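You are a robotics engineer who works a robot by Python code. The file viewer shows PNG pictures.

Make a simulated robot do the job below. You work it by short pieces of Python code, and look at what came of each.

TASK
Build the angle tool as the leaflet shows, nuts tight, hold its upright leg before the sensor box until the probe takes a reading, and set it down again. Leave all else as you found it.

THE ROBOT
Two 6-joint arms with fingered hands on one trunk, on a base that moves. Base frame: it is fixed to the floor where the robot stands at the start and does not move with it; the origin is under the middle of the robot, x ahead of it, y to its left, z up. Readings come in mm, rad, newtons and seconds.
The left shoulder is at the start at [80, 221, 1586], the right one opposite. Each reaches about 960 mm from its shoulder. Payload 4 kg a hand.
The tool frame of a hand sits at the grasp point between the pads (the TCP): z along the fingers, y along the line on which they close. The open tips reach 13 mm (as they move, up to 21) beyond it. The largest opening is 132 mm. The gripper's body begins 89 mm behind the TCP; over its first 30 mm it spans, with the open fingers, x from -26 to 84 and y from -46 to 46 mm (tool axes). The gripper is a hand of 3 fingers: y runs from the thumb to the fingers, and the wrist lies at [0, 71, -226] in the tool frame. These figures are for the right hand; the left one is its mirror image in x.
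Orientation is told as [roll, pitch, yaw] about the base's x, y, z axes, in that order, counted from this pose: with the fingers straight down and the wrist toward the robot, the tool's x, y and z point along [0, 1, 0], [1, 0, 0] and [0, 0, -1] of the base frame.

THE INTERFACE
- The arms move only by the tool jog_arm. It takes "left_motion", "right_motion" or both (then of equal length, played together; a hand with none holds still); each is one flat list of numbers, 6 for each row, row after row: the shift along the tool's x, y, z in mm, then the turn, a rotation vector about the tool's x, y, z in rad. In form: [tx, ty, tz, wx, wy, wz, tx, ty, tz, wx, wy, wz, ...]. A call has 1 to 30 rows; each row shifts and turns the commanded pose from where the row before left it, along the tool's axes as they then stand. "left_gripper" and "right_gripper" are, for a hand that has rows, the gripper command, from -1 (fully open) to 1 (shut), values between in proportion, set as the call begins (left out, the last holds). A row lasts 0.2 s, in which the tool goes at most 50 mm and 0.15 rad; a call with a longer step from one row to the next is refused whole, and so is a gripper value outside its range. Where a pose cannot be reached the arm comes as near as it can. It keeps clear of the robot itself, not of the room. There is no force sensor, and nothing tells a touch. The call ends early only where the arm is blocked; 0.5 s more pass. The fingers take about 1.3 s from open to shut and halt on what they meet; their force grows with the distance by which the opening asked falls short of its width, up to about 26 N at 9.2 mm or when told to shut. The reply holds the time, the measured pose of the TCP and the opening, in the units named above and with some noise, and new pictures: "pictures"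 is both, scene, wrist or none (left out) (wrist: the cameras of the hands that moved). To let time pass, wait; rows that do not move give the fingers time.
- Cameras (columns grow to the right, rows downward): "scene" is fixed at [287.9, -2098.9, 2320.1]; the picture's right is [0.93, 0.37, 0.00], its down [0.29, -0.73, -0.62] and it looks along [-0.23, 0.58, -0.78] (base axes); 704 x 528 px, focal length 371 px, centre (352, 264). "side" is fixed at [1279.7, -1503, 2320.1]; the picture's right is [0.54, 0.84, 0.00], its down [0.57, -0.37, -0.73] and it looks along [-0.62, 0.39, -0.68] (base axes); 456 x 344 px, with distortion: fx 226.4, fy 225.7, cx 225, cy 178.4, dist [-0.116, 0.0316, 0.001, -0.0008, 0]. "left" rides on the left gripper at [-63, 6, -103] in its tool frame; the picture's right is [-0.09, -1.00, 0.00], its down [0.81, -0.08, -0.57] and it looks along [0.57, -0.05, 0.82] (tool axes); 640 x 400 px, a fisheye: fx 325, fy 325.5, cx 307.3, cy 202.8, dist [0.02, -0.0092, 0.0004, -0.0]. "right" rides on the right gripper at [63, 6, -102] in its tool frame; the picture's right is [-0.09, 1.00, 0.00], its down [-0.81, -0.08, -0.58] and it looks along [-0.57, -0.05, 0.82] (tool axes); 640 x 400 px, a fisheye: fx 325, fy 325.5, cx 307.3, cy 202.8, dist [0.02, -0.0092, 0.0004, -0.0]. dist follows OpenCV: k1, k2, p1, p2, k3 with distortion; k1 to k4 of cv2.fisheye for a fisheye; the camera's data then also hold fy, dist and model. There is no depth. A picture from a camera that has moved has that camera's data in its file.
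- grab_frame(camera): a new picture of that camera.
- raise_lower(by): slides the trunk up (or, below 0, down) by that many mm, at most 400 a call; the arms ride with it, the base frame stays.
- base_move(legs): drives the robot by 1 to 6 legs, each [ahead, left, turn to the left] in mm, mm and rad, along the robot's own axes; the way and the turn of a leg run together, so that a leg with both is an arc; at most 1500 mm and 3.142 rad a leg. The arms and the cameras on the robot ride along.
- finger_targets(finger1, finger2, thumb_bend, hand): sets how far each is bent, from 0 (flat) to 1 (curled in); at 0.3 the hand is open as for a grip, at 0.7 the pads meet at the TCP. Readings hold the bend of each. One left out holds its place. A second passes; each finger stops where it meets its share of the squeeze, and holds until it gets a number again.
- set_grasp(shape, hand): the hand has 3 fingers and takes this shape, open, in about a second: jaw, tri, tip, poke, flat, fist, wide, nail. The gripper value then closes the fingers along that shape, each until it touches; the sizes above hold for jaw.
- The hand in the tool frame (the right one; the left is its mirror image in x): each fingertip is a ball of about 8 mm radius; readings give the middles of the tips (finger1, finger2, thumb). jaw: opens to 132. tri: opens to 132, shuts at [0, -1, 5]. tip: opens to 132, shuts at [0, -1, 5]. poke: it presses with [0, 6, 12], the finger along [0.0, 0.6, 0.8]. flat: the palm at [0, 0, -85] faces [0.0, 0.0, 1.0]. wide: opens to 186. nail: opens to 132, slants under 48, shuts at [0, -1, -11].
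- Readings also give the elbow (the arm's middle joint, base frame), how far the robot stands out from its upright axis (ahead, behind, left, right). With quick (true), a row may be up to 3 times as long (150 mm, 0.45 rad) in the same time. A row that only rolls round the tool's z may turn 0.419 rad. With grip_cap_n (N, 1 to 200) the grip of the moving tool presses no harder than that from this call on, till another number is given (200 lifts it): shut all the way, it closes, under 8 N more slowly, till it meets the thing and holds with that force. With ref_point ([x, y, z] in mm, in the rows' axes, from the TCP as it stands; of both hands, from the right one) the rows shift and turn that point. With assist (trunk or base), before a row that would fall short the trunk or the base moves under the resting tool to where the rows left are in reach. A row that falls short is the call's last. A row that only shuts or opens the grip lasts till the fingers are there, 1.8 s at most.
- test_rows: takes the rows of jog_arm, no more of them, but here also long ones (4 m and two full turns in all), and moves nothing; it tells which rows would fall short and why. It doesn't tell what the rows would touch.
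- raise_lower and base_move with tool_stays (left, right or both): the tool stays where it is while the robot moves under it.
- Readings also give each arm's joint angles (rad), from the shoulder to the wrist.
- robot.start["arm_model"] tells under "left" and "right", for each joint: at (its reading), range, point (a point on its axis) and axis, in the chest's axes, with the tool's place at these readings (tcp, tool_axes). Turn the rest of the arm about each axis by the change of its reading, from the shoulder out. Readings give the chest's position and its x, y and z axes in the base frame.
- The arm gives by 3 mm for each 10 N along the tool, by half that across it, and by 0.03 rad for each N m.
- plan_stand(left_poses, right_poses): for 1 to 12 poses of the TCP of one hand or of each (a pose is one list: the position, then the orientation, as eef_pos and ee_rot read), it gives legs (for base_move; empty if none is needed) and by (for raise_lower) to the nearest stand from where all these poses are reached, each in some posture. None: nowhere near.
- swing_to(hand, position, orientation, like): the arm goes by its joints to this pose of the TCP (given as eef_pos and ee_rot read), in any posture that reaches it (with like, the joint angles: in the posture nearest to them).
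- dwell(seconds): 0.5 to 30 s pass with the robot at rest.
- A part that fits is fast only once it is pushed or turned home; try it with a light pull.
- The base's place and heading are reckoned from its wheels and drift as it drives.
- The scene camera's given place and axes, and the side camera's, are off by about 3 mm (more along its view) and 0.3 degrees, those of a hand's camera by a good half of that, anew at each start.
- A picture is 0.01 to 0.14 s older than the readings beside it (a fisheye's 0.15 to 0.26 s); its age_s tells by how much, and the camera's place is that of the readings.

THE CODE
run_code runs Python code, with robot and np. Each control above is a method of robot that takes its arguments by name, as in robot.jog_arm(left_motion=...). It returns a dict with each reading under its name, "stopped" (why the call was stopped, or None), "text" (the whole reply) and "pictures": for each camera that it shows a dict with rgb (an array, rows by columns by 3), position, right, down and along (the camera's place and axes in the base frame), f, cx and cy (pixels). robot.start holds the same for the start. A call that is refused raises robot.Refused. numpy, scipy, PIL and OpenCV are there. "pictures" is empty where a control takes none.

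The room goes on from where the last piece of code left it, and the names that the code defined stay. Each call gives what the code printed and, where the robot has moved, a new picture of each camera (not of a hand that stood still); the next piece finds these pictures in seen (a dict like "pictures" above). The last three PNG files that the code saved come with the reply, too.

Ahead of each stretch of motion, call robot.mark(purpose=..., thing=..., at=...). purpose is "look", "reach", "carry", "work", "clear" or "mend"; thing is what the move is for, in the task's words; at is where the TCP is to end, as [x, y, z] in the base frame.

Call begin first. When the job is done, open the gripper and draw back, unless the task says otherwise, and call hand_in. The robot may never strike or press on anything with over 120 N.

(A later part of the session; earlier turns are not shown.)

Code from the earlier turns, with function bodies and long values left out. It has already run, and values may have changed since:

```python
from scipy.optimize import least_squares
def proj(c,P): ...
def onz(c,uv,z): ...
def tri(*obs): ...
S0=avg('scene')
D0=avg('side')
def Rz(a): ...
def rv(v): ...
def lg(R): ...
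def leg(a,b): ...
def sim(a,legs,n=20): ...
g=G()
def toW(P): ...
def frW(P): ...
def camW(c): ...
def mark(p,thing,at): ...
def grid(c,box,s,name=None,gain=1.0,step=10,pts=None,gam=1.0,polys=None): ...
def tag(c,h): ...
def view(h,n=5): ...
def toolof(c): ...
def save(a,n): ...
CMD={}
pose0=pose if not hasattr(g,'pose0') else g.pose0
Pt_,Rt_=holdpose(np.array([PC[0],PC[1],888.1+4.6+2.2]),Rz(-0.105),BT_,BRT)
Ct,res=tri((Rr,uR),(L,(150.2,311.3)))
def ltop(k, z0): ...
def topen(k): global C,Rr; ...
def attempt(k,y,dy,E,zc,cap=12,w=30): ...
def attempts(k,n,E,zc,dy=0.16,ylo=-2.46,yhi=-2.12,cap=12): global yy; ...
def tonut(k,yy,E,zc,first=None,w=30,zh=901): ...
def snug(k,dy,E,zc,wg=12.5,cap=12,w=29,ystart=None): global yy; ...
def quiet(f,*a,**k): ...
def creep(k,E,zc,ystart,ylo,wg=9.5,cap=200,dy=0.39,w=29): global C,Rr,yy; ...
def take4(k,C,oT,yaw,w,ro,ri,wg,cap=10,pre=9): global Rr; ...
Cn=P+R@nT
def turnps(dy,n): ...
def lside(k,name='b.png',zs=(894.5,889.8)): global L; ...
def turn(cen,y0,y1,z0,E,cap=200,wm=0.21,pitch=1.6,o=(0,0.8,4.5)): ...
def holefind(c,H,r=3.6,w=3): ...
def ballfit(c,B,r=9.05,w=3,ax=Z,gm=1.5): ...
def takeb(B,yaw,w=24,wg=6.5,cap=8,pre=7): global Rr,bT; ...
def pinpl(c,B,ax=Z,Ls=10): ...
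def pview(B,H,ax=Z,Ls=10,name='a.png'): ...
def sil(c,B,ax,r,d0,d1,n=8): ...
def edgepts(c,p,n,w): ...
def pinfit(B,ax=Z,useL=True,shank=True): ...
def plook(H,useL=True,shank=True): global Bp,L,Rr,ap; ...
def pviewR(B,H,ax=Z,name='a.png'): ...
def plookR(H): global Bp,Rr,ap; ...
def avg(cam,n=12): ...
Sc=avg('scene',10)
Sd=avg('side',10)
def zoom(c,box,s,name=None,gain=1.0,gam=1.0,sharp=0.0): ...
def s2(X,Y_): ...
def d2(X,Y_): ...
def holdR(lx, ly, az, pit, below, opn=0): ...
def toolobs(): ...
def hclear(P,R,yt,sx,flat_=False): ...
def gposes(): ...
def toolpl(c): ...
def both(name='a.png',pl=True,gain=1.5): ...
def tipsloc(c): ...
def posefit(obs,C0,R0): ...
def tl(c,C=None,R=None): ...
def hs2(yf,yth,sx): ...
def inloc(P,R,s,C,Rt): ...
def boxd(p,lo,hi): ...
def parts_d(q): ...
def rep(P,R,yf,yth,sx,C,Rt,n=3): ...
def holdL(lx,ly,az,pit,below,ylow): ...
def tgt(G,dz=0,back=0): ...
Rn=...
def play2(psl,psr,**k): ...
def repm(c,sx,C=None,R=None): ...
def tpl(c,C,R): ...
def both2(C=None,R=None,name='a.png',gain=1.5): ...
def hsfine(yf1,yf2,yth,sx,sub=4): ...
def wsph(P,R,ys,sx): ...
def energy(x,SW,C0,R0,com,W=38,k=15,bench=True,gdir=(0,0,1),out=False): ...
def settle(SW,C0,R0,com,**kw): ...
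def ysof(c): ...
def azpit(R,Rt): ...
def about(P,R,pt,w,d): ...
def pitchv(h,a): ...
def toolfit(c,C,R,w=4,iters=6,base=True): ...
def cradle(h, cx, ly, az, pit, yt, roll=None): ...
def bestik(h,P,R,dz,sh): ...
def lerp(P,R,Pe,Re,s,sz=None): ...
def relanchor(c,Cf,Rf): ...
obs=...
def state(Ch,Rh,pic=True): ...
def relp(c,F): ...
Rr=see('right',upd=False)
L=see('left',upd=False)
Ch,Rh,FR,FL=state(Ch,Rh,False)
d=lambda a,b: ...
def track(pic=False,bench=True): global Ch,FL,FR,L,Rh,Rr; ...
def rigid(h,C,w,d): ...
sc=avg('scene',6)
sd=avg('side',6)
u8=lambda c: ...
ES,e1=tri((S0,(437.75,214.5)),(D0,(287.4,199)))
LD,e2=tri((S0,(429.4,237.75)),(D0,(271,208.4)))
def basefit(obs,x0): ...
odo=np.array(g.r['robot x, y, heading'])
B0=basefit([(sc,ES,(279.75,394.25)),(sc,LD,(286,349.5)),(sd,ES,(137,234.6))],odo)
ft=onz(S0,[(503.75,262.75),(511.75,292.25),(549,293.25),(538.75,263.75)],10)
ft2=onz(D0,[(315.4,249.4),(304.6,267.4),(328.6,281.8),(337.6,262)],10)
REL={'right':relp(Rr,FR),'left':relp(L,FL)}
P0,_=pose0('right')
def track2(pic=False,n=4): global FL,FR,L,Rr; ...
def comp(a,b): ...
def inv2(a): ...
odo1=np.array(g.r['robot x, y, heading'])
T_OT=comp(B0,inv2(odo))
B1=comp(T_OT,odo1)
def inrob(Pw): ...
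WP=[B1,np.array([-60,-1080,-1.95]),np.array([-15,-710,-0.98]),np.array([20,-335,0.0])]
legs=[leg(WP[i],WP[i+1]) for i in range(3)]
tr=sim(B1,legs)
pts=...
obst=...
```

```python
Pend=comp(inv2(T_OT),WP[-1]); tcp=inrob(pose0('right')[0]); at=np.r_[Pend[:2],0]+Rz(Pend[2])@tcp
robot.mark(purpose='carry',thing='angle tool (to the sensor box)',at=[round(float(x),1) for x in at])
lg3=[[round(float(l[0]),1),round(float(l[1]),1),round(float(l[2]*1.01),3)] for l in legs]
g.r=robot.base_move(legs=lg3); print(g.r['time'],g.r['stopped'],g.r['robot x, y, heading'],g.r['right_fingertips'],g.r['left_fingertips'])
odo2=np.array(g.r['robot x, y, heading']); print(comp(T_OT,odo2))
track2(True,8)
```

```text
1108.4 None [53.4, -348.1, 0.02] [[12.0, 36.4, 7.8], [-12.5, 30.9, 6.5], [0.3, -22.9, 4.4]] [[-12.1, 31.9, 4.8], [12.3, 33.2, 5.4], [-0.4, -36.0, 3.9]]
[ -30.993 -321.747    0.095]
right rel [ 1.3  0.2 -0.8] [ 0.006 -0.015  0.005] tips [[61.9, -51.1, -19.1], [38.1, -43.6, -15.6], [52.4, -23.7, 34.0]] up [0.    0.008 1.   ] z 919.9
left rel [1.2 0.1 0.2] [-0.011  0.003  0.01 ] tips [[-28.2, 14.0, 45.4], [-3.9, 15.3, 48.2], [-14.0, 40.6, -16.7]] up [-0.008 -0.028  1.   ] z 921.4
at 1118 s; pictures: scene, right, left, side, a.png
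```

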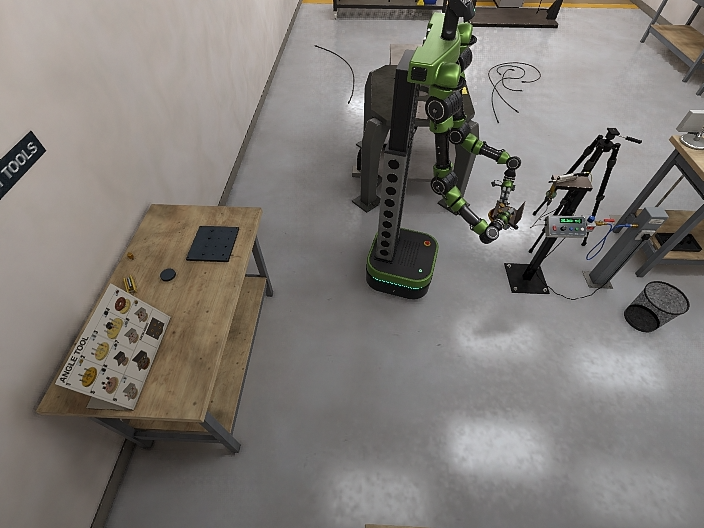

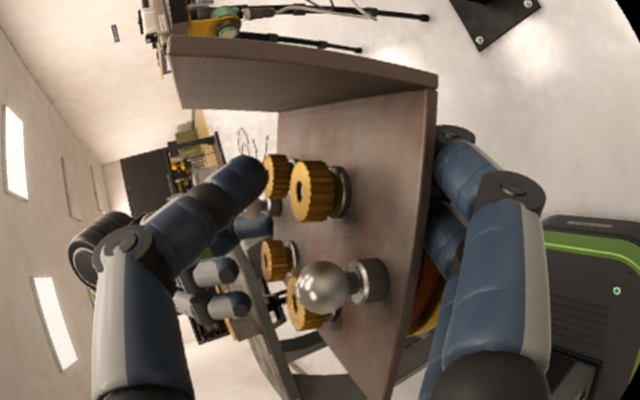

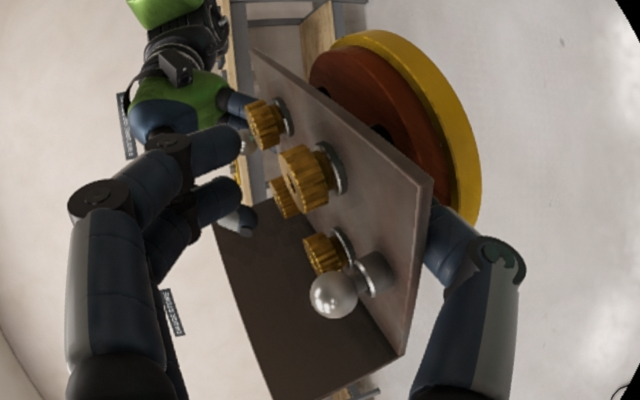

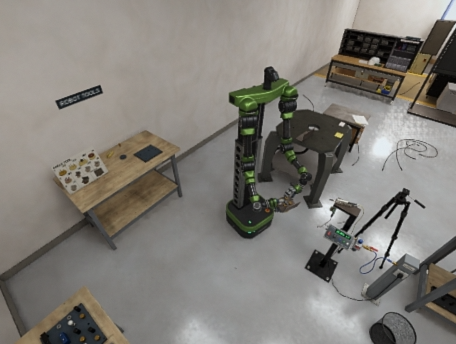

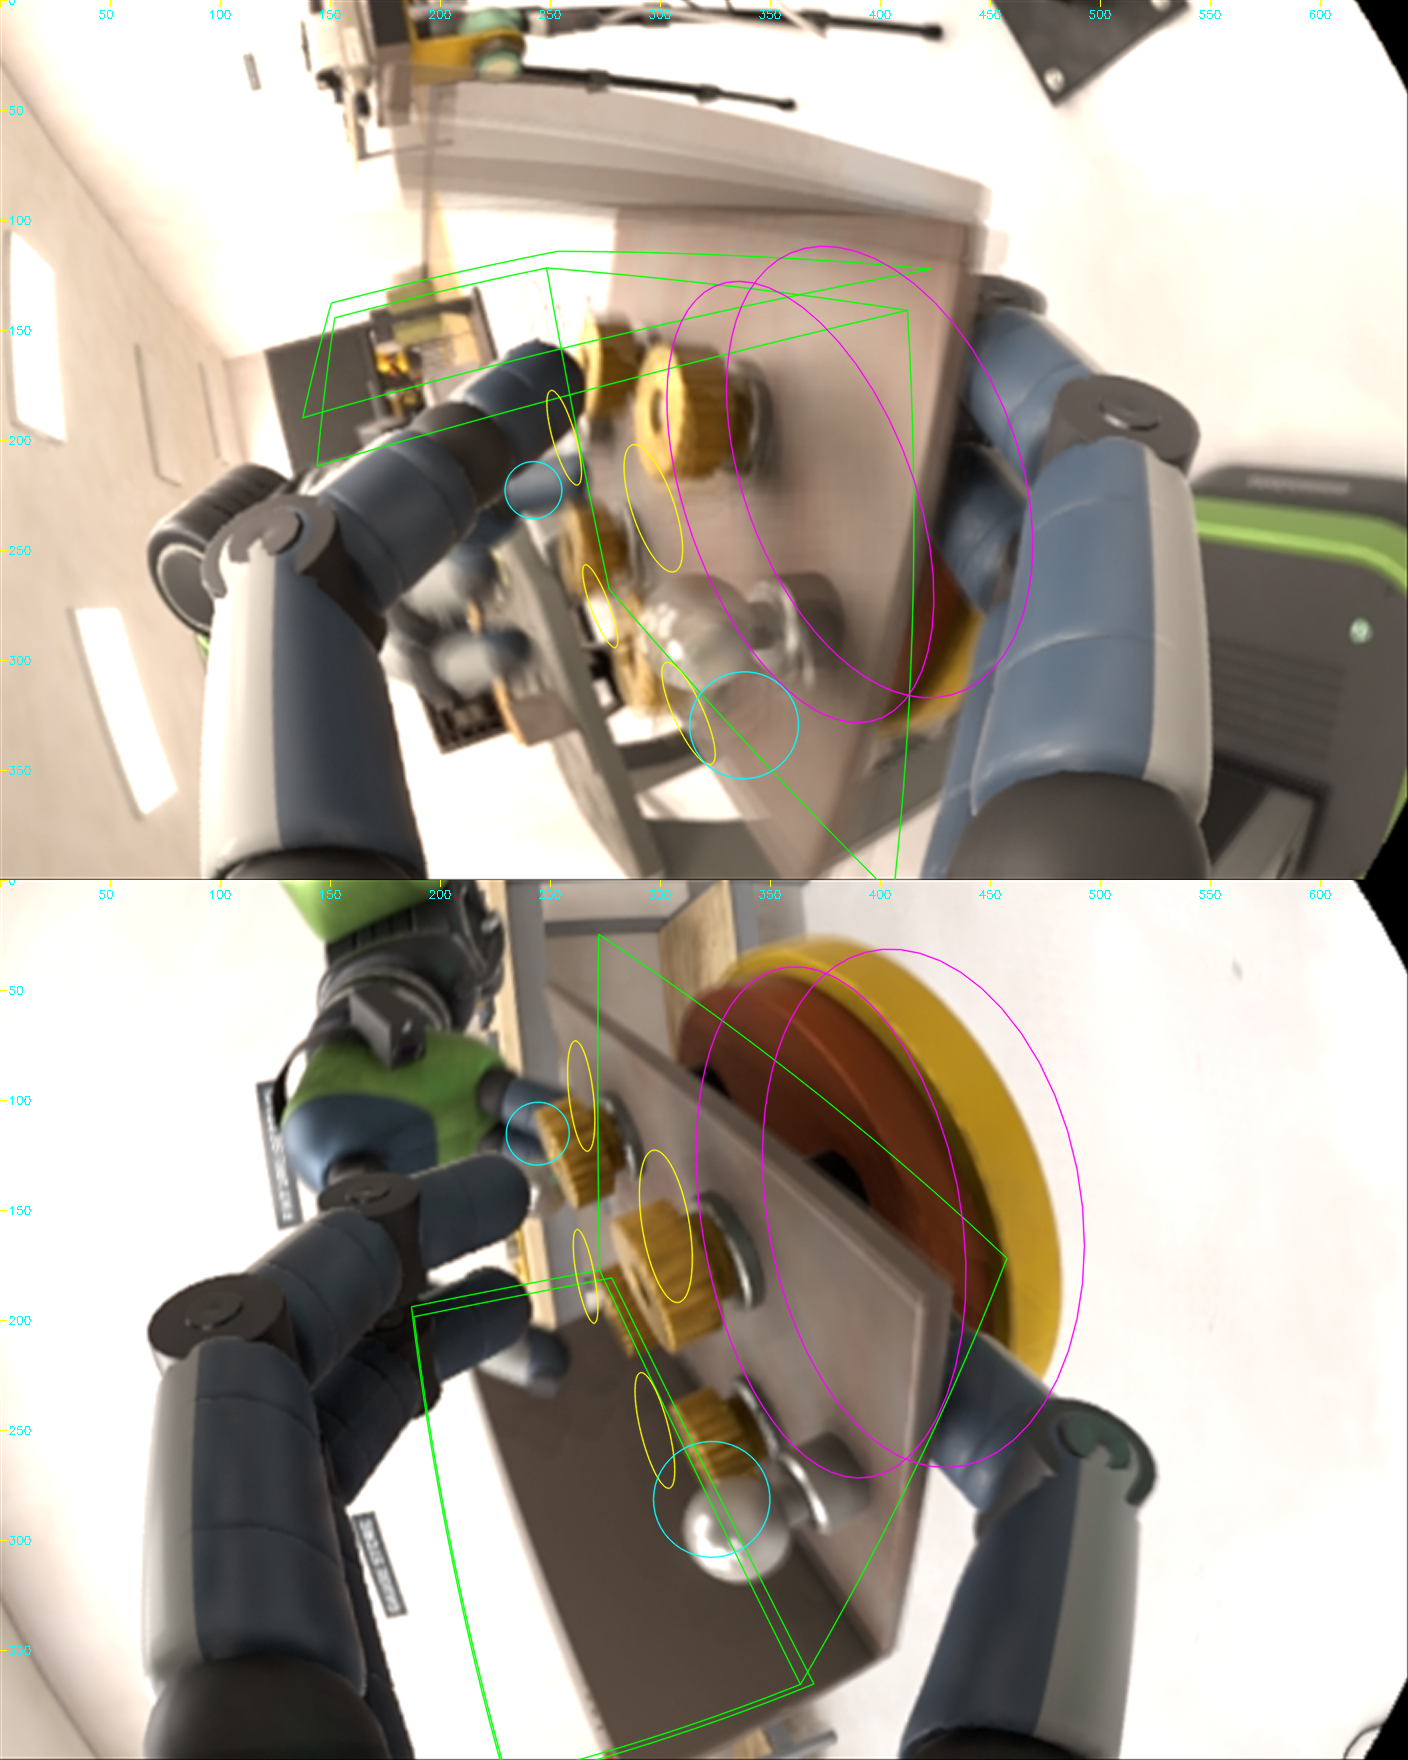

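```python
def fromseen(h,src=None):
    c=tag(camW((src or seen)[h]),h); toolof(c); c['tips']=np.array(g.last[h+'_fingertips']); return c
Ra,La=Rr,L
Rr=fromseen('right'); L=fromseen('left'); print(g.last['time'],g.last['right_fingertips'],g.last['left_fingertips'])
obs=[(Rr,'to_near',(170,37)),(Rr,'ti_near',(172,55)),(Rr,'ti_far',(181,108)),(Rr,'o_near',(437,74)),(Rr,'bR',(322,287)),(Rr,'nsc',(299,191)),(Rr,'nsa',(266,259)),(Rr,'i_far',(279,112)),
(L,'f_far',(418,184)),(L,'f_near',(251,50)),(L,'bL',(333,295)),(L,'nsa',(290,179)),(L,'nsd',(254,124)),(L,'nsb',(313,254)),(L,'ti_near',(212,225))]
Cn=Rr['Pt']+Rr['Rt']@REL['right'][0]; Rn=Rr['Rt']@REL['right'][1]
Ct,Rt_=posefit([(c,k,np.array(uv)) for c,k,uv in obs],Cn,Rn@rv(np.array([0,0.3,0]))); print('vs nominal',(Rn.T@(Ct-Cn)).round(1),lg(Rn.T@Rt_).round(3))
FR=toolfit(Rr,Ct,Rt_); FL=toolfit(L,Ct,Rt_)
for c,F,sx in ((Rr,FR,1),(L,FL,-1)):
    print((Rn.T@(F[0]-Cn)).round(1),lg(Rn.T@F[1]).round(3),tl(c,*F),azpit(c['Rt'],F[1])); print(repm(c,sx,*F))
save(np.vstack([grid(c,(0,0,640,400),2.2,None,1.3,gam=0.85,step=50,polys=tpl(c,*F)) for c,F in ((Rr,FR),(L,FL))]),'a.png')
```

```text
Traceback (most recent call last):
  File "code459", line 4, in <module>
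    Rr=fromseen('right'); L=fromseen('left'); print(g.last['time'],g.last['right_fingertips'],g.last['left_fingertips'])
  File "code459", line 2, in fromseen
    c=tag(camW((src or seen)[h]),h); toolof(c); c['tips']=np.array(g.last[h+'_fingertips']); return c
                                                                   ~~~~~~^^^^^^^^^^^^^^^^^
KeyError: 'right_fingertips'
at 1118 s; pictures: none, as the robot has not moved
```

```python
print(g.last.keys()); print(g.last['text'][:1500])
def fromseen(h,src=None):
    c=tag(camW((src or seen)[h]),h); toolof(c); c['tips']=np.array(g.r[h+'_fingertips']); return c
Rr=fromseen('right'); L=fromseen('left')
obs=[(Rr,'to_near',(170,37)),(Rr,'ti_near',(172,55)),(Rr,'ti_far',(181,108)),(Rr,'o_near',(437,74)),(Rr,'bR',(322,287)),(Rr,'nsc',(299,191)),(Rr,'nsa',(266,259)),(Rr,'i_far',(279,112)),
(L,'f_far',(418,184)),(L,'f_near',(251,50)),(L,'bL',(333,295)),(L,'nsa',(290,179)),(L,'nsd',(254,124)),(L,'nsb',(313,254)),(L,'ti_near',(212,225))]
Cn=Rr['Pt']+Rr['Rt']@REL['right'][0]; Rn=Rr['Rt']@REL['right'][1]
Ct,Rt_=posefit([(c,k,np.array(uv)) for c,k,uv in obs],Cn,Rn@rv(np.array([0,0.3,0]))); print('vs nominal',(Rn.T@(Ct-Cn)).round(1),lg(Rn.T@Rt_).round(3))
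FR=toolfit(Rr,Ct,Rt_); FL=toolfit(L,Ct,Rt_)
for c,F,sx in ((Rr,FR,1),(L,FL,-1)):
    print((Rn.T@(F[0]-Cn)).round(1),lg(Rn.T@F[1]).round(3),tl(c,*F),azpit(c['Rt'],F[1])); print(repm(c,sx,*F))
save(np.vstack([grid(c,(0,0,640,400),2.2,None,1.3,gam=0.85,step=50,polys=tpl(c,*F)) for c,F in ((Rr,FR),(L,FL))]),'a.png')
```

```text
dict_keys(['stopped', 'text', 'taken', 'pictures'])
taken
res [ 0.7 -0.1 -3.1  1.5  2.3  4.7  0.1 -0.8  1.4  1.2  2.3  1.8  2.1  3.1 -0.9  3.3 -5.6  2.9 -2.9  6.6 -0.1 -2.2  2.4  7.8  0.2  8.1  1.2  9.5  0.6  1.3]
vs nominal [10.3 -3.1 -1.2] [-0.091  0.214  0.085]
[10.1 -3.8  0.5] [-0.09   0.217  0.101] [[51.6, -51.9, -11.8], [28.4, -42.3, -12.9], [32.3, -28.1, 40.4]] (1.109, 0.302)
[('f1', [(-1.2, 'flat'), (11.2, 'leg'), (11.4, 'disc')]), ('f2', [(-2.7, 'slsc'), (0.2, 'flat'), (1.1, 'disc')]), ('th', [(13.8, 'sc'), (25.2, 'leg'), (28.6, 'wsc')])]
[ 6.4 -0.9 -0.4] [-0.089  0.212  0.073] [[-46.6, 15.1, 37.9], [-23.6, 14.5, 46.2], [-17.5, 43.8, -17.5]] (-1.418, 0.393)
[('f1', [(15.4, 'sa'), (29.4, 'wsa'), (29.8, 'sd')]), ('f2', [(20.6, 'sa'), (31.1, 'sd'), (35.4, 'wsa')]), ('th', [(-2.6, 'disc'), (-0.1, 'slsa'), (2.6, 'flat')])]
at 1118 s; pictures: a.png
```

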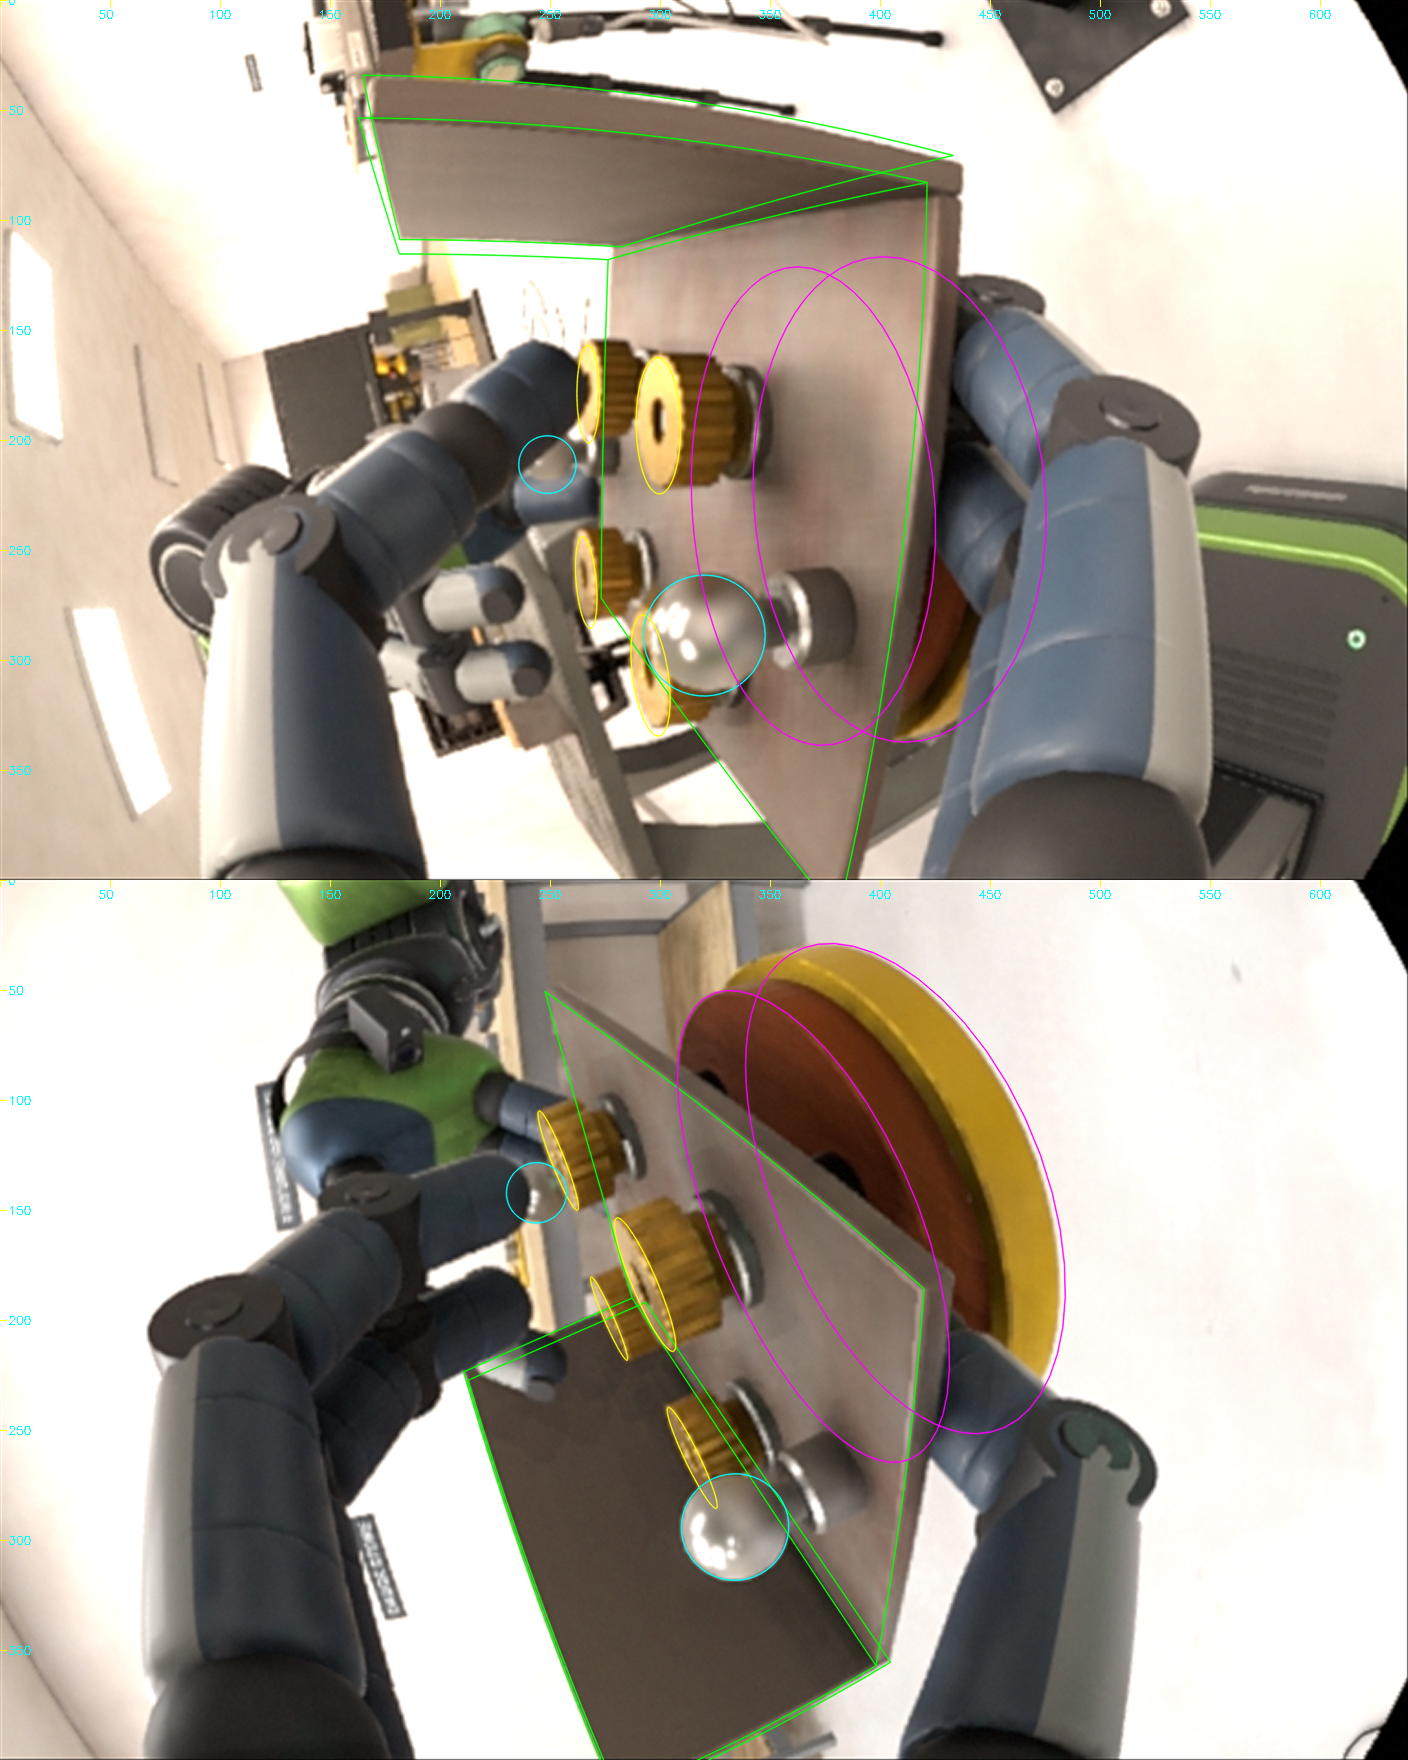

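```python
r=robot.grab_frame(camera='right'); print(r['text'],r['taken'])
c1=r['pictures']['right']; print(np.abs(c1['rgb'].astype(float)-seen['right']['rgb']).mean())
def rotim(im): return np.ascontiguousarray(np.rot90(im,-1))
save(rotim(zoom(Ra,(125,0,265,85),12,None,gain=1.1,gam=0.9,sharp=0.5)),'a.png')
save(rotim(zoom(c1,(125,0,265,85),12,None,gain=1.1,gam=0.9,sharp=0.5)),'b.png')
```

```text
taken 
12.506561197916668
at 1120 s; pictures: a.png, b.png
```

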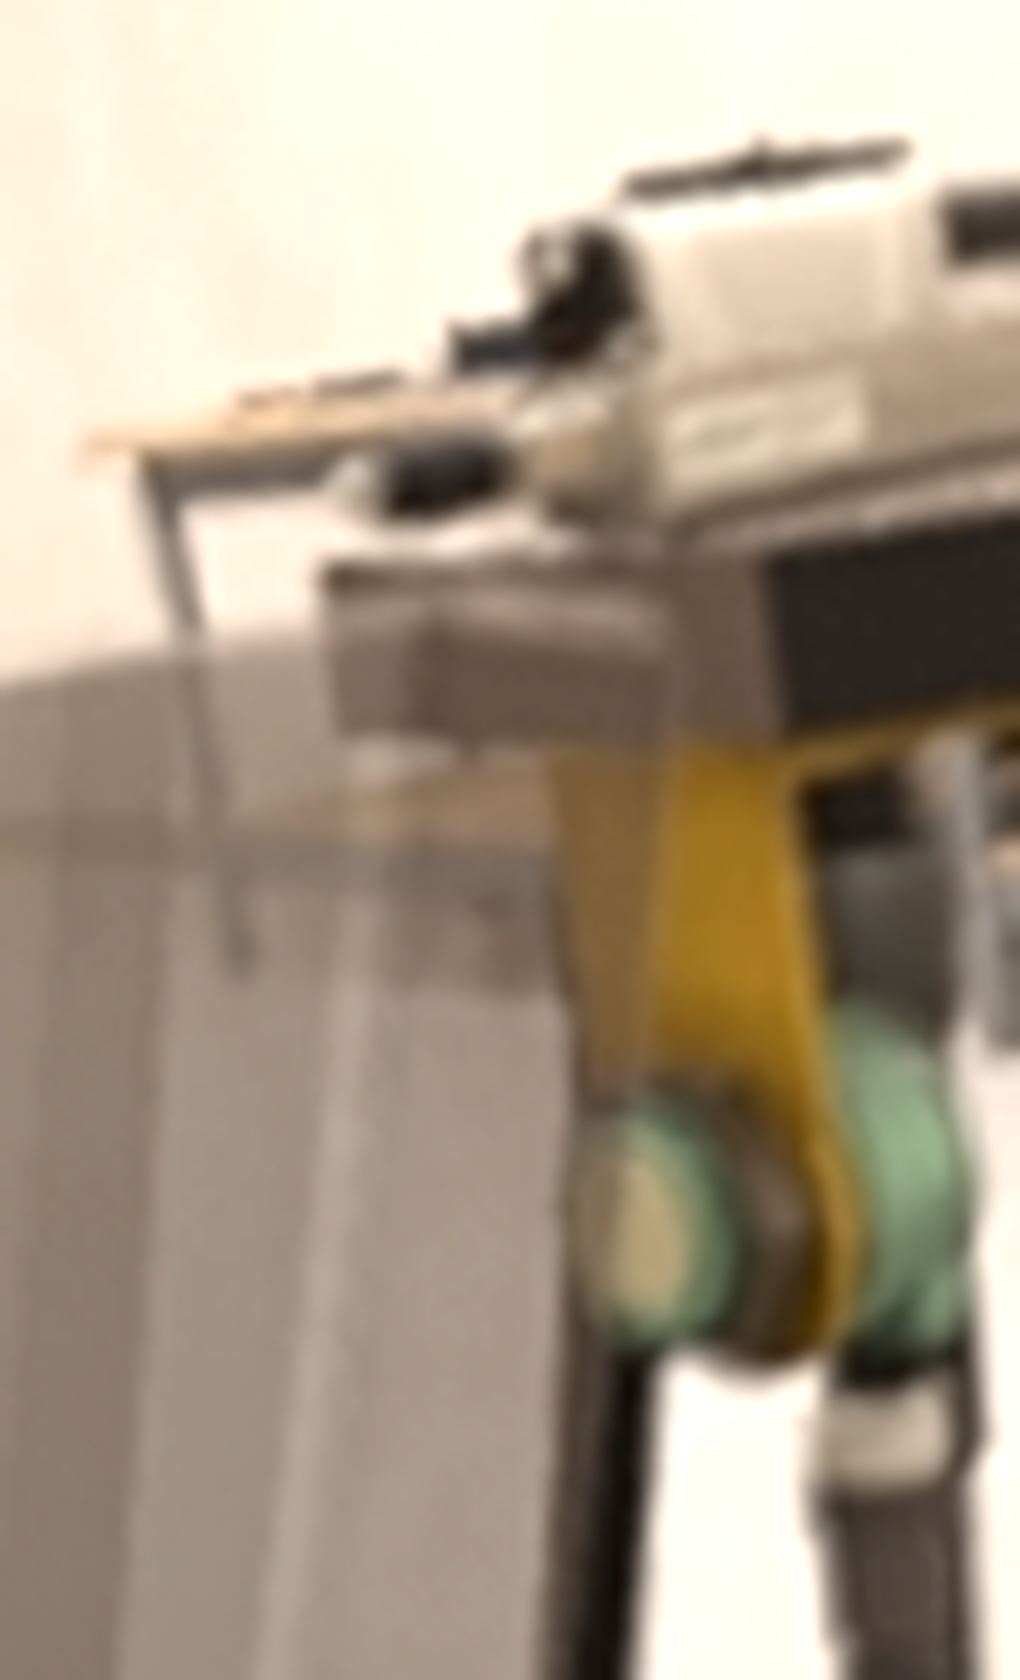

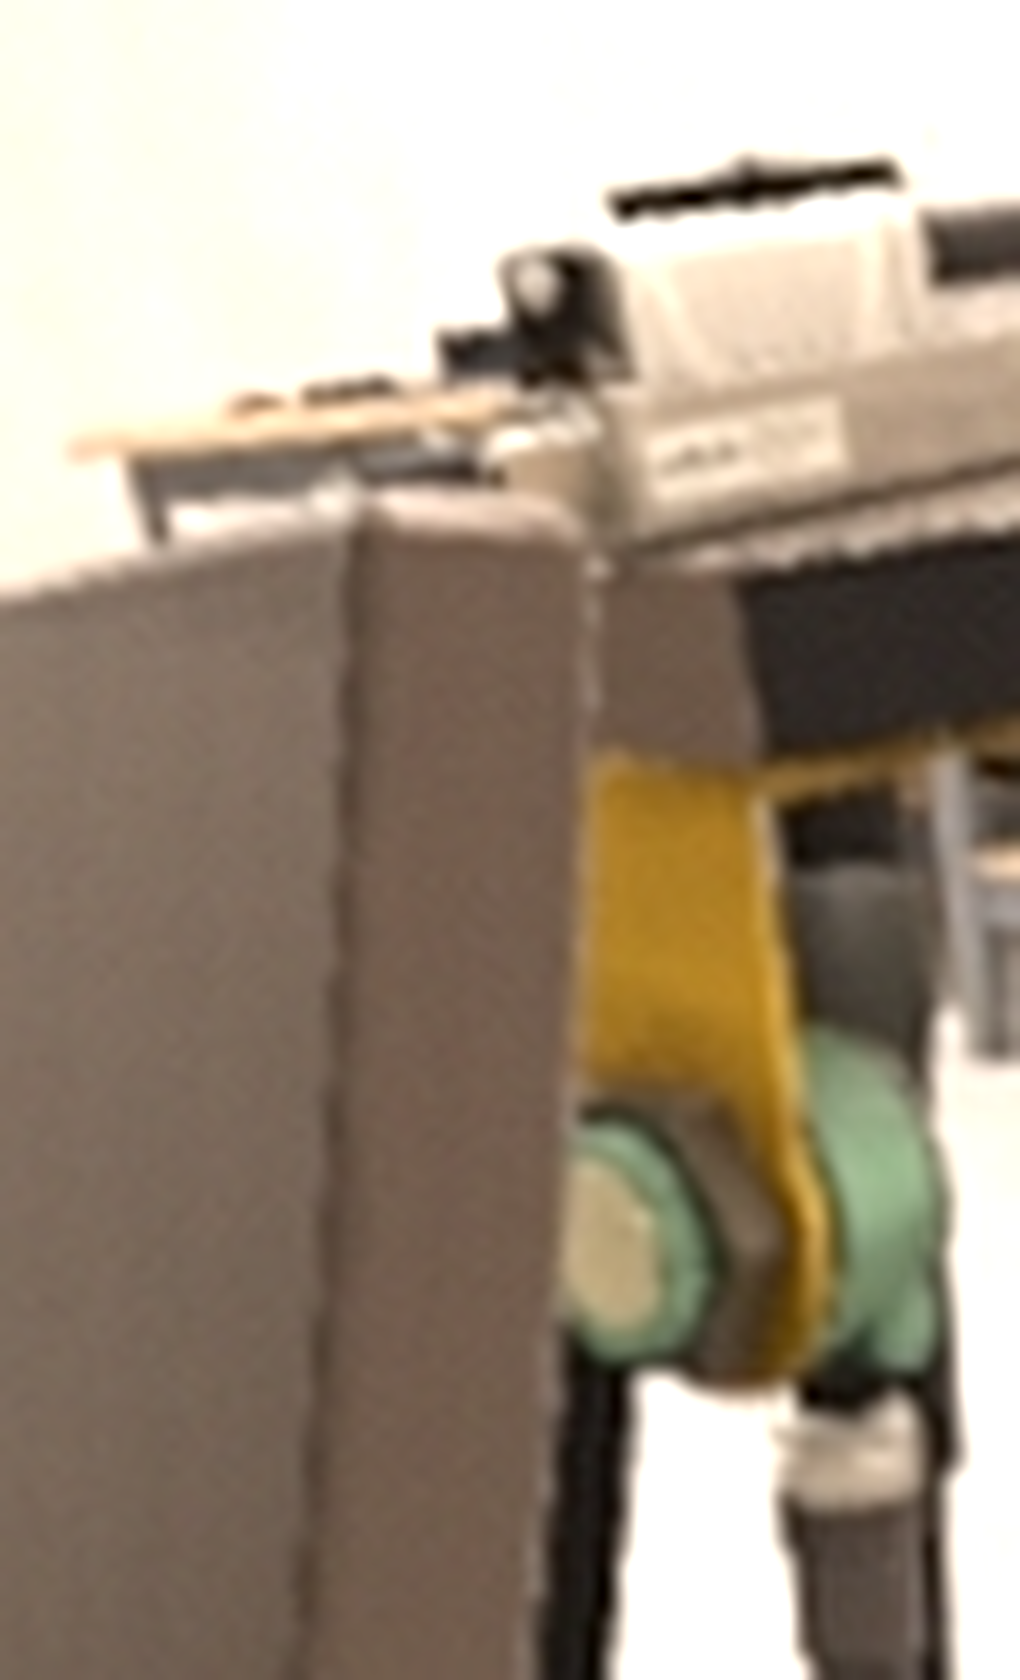

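```python
R1=fromseen('right',{'right':c1})
save(np.vstack([grid(c,(0,0,640,400),2.2,None,1.3,gam=0.85,step=50,polys=tpl(c,c['Pt']+c['Rt']@relp(Rr,FR)[0],c['Rt']@relp(Rr,FR)[1])) for c in (Rr,R1)]),'a.png')
print(R1['Pt']-Rr['Pt'],lg(R1['Rt']@Rr['Rt'].T))
print(np.array(g.ps).round(1)); print(np.array([lg(R@g.Rs[0].T) for R in g.Rs]).round(4))
```

```text
[-0.095  0.054  0.038] [0.001 0.001 0.   ]
[[-1019.9  -675.6   973.8]
 [-1019.8  -675.5   973.7]
 [-1020.8  -674.8   973.1]
 [-1020.6  -674.9   973. ]
 [-1020.6  -675.    972.9]
 [-1020.5  -675.2   972.8]
 [-1020.   -674.5   973.1]
 [-1020.1  -674.5   973.1]]
[[ 0.     0.     0.   ]
 [-0.    -0.001 -0.001]
 [-0.002 -0.    -0.003]
 [-0.002 -0.001 -0.004]
 [-0.002 -0.001 -0.004]
 [-0.002 -0.001 -0.004]
 [-0.001 -0.003 -0.002]
 [-0.001 -0.004 -0.003]]
at 1120 s; pictures: a.png
```

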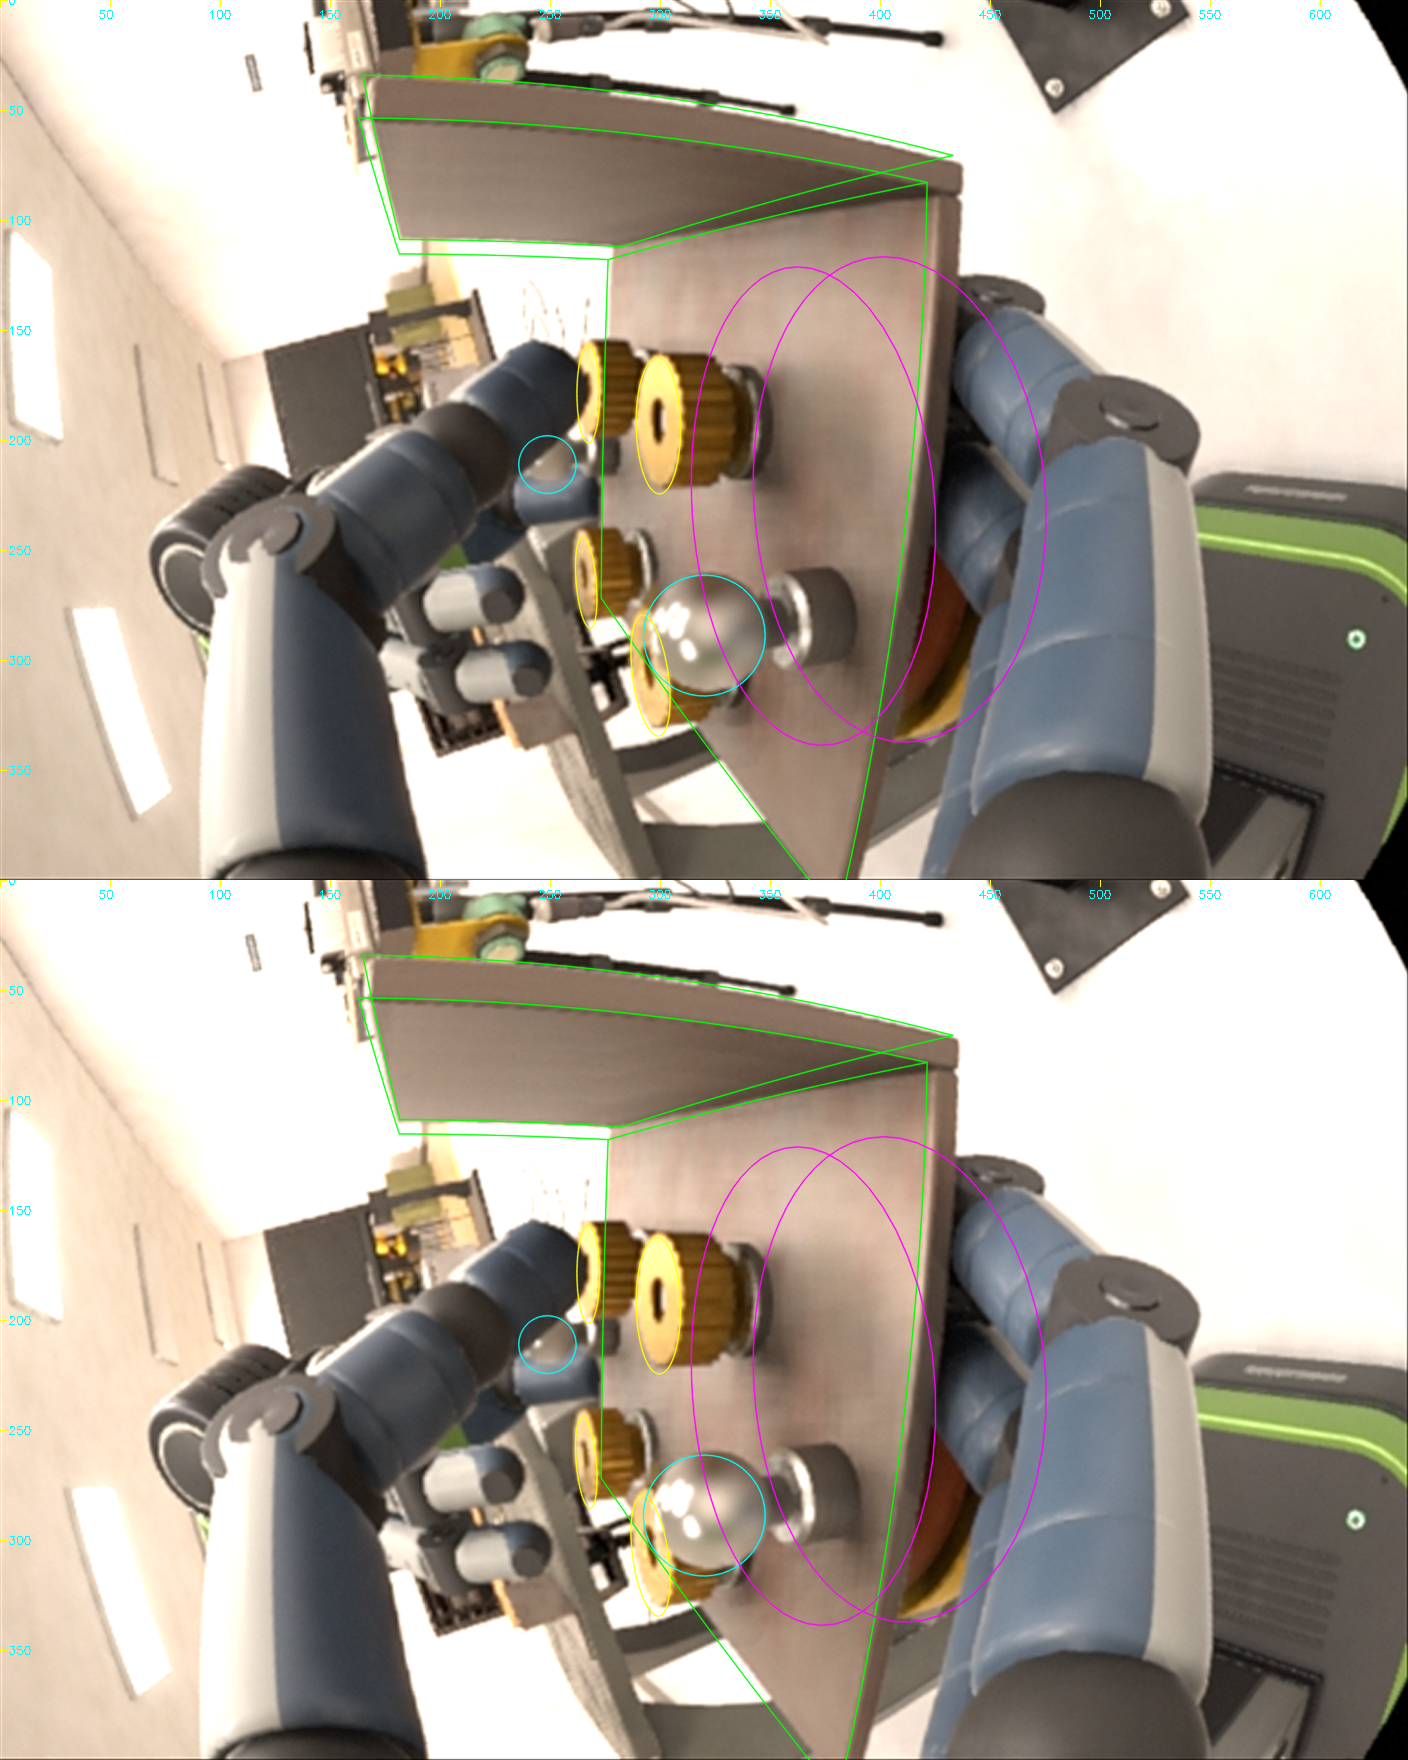

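```python
sc2=dict(seen['scene']); sd2=dict(seen['side'])
save(np.hstack([grid(sc2,(355,215,455,315),8,None,1.4,gam=0.8,step=10),grid(sd2,(215,170,315,270),8,None,1.4,gam=0.8,step=10)]),'a.png')
save(grid(Ra,(130,0,260,85),11,None,1.1,gam=0.9,step=10),'b.png')
save(np.hstack([grid(u8(Sc),(540,165,600,215),14,None,1.2,gam=0.9,step=5),grid(u8(Sd),(322,190,367,225),18,None,1.2,gam=0.9,step=5)[:,:800].copy()[:700] if False else np.pad(grid(u8(Sd),(322,190,367,225),18,None,1.2,gam=0.9,step=5),((0,70),(0,0),(0,0)))]),'c.png')
```

```text
at 1120 s; pictures: a.png, b.png, c.png
```

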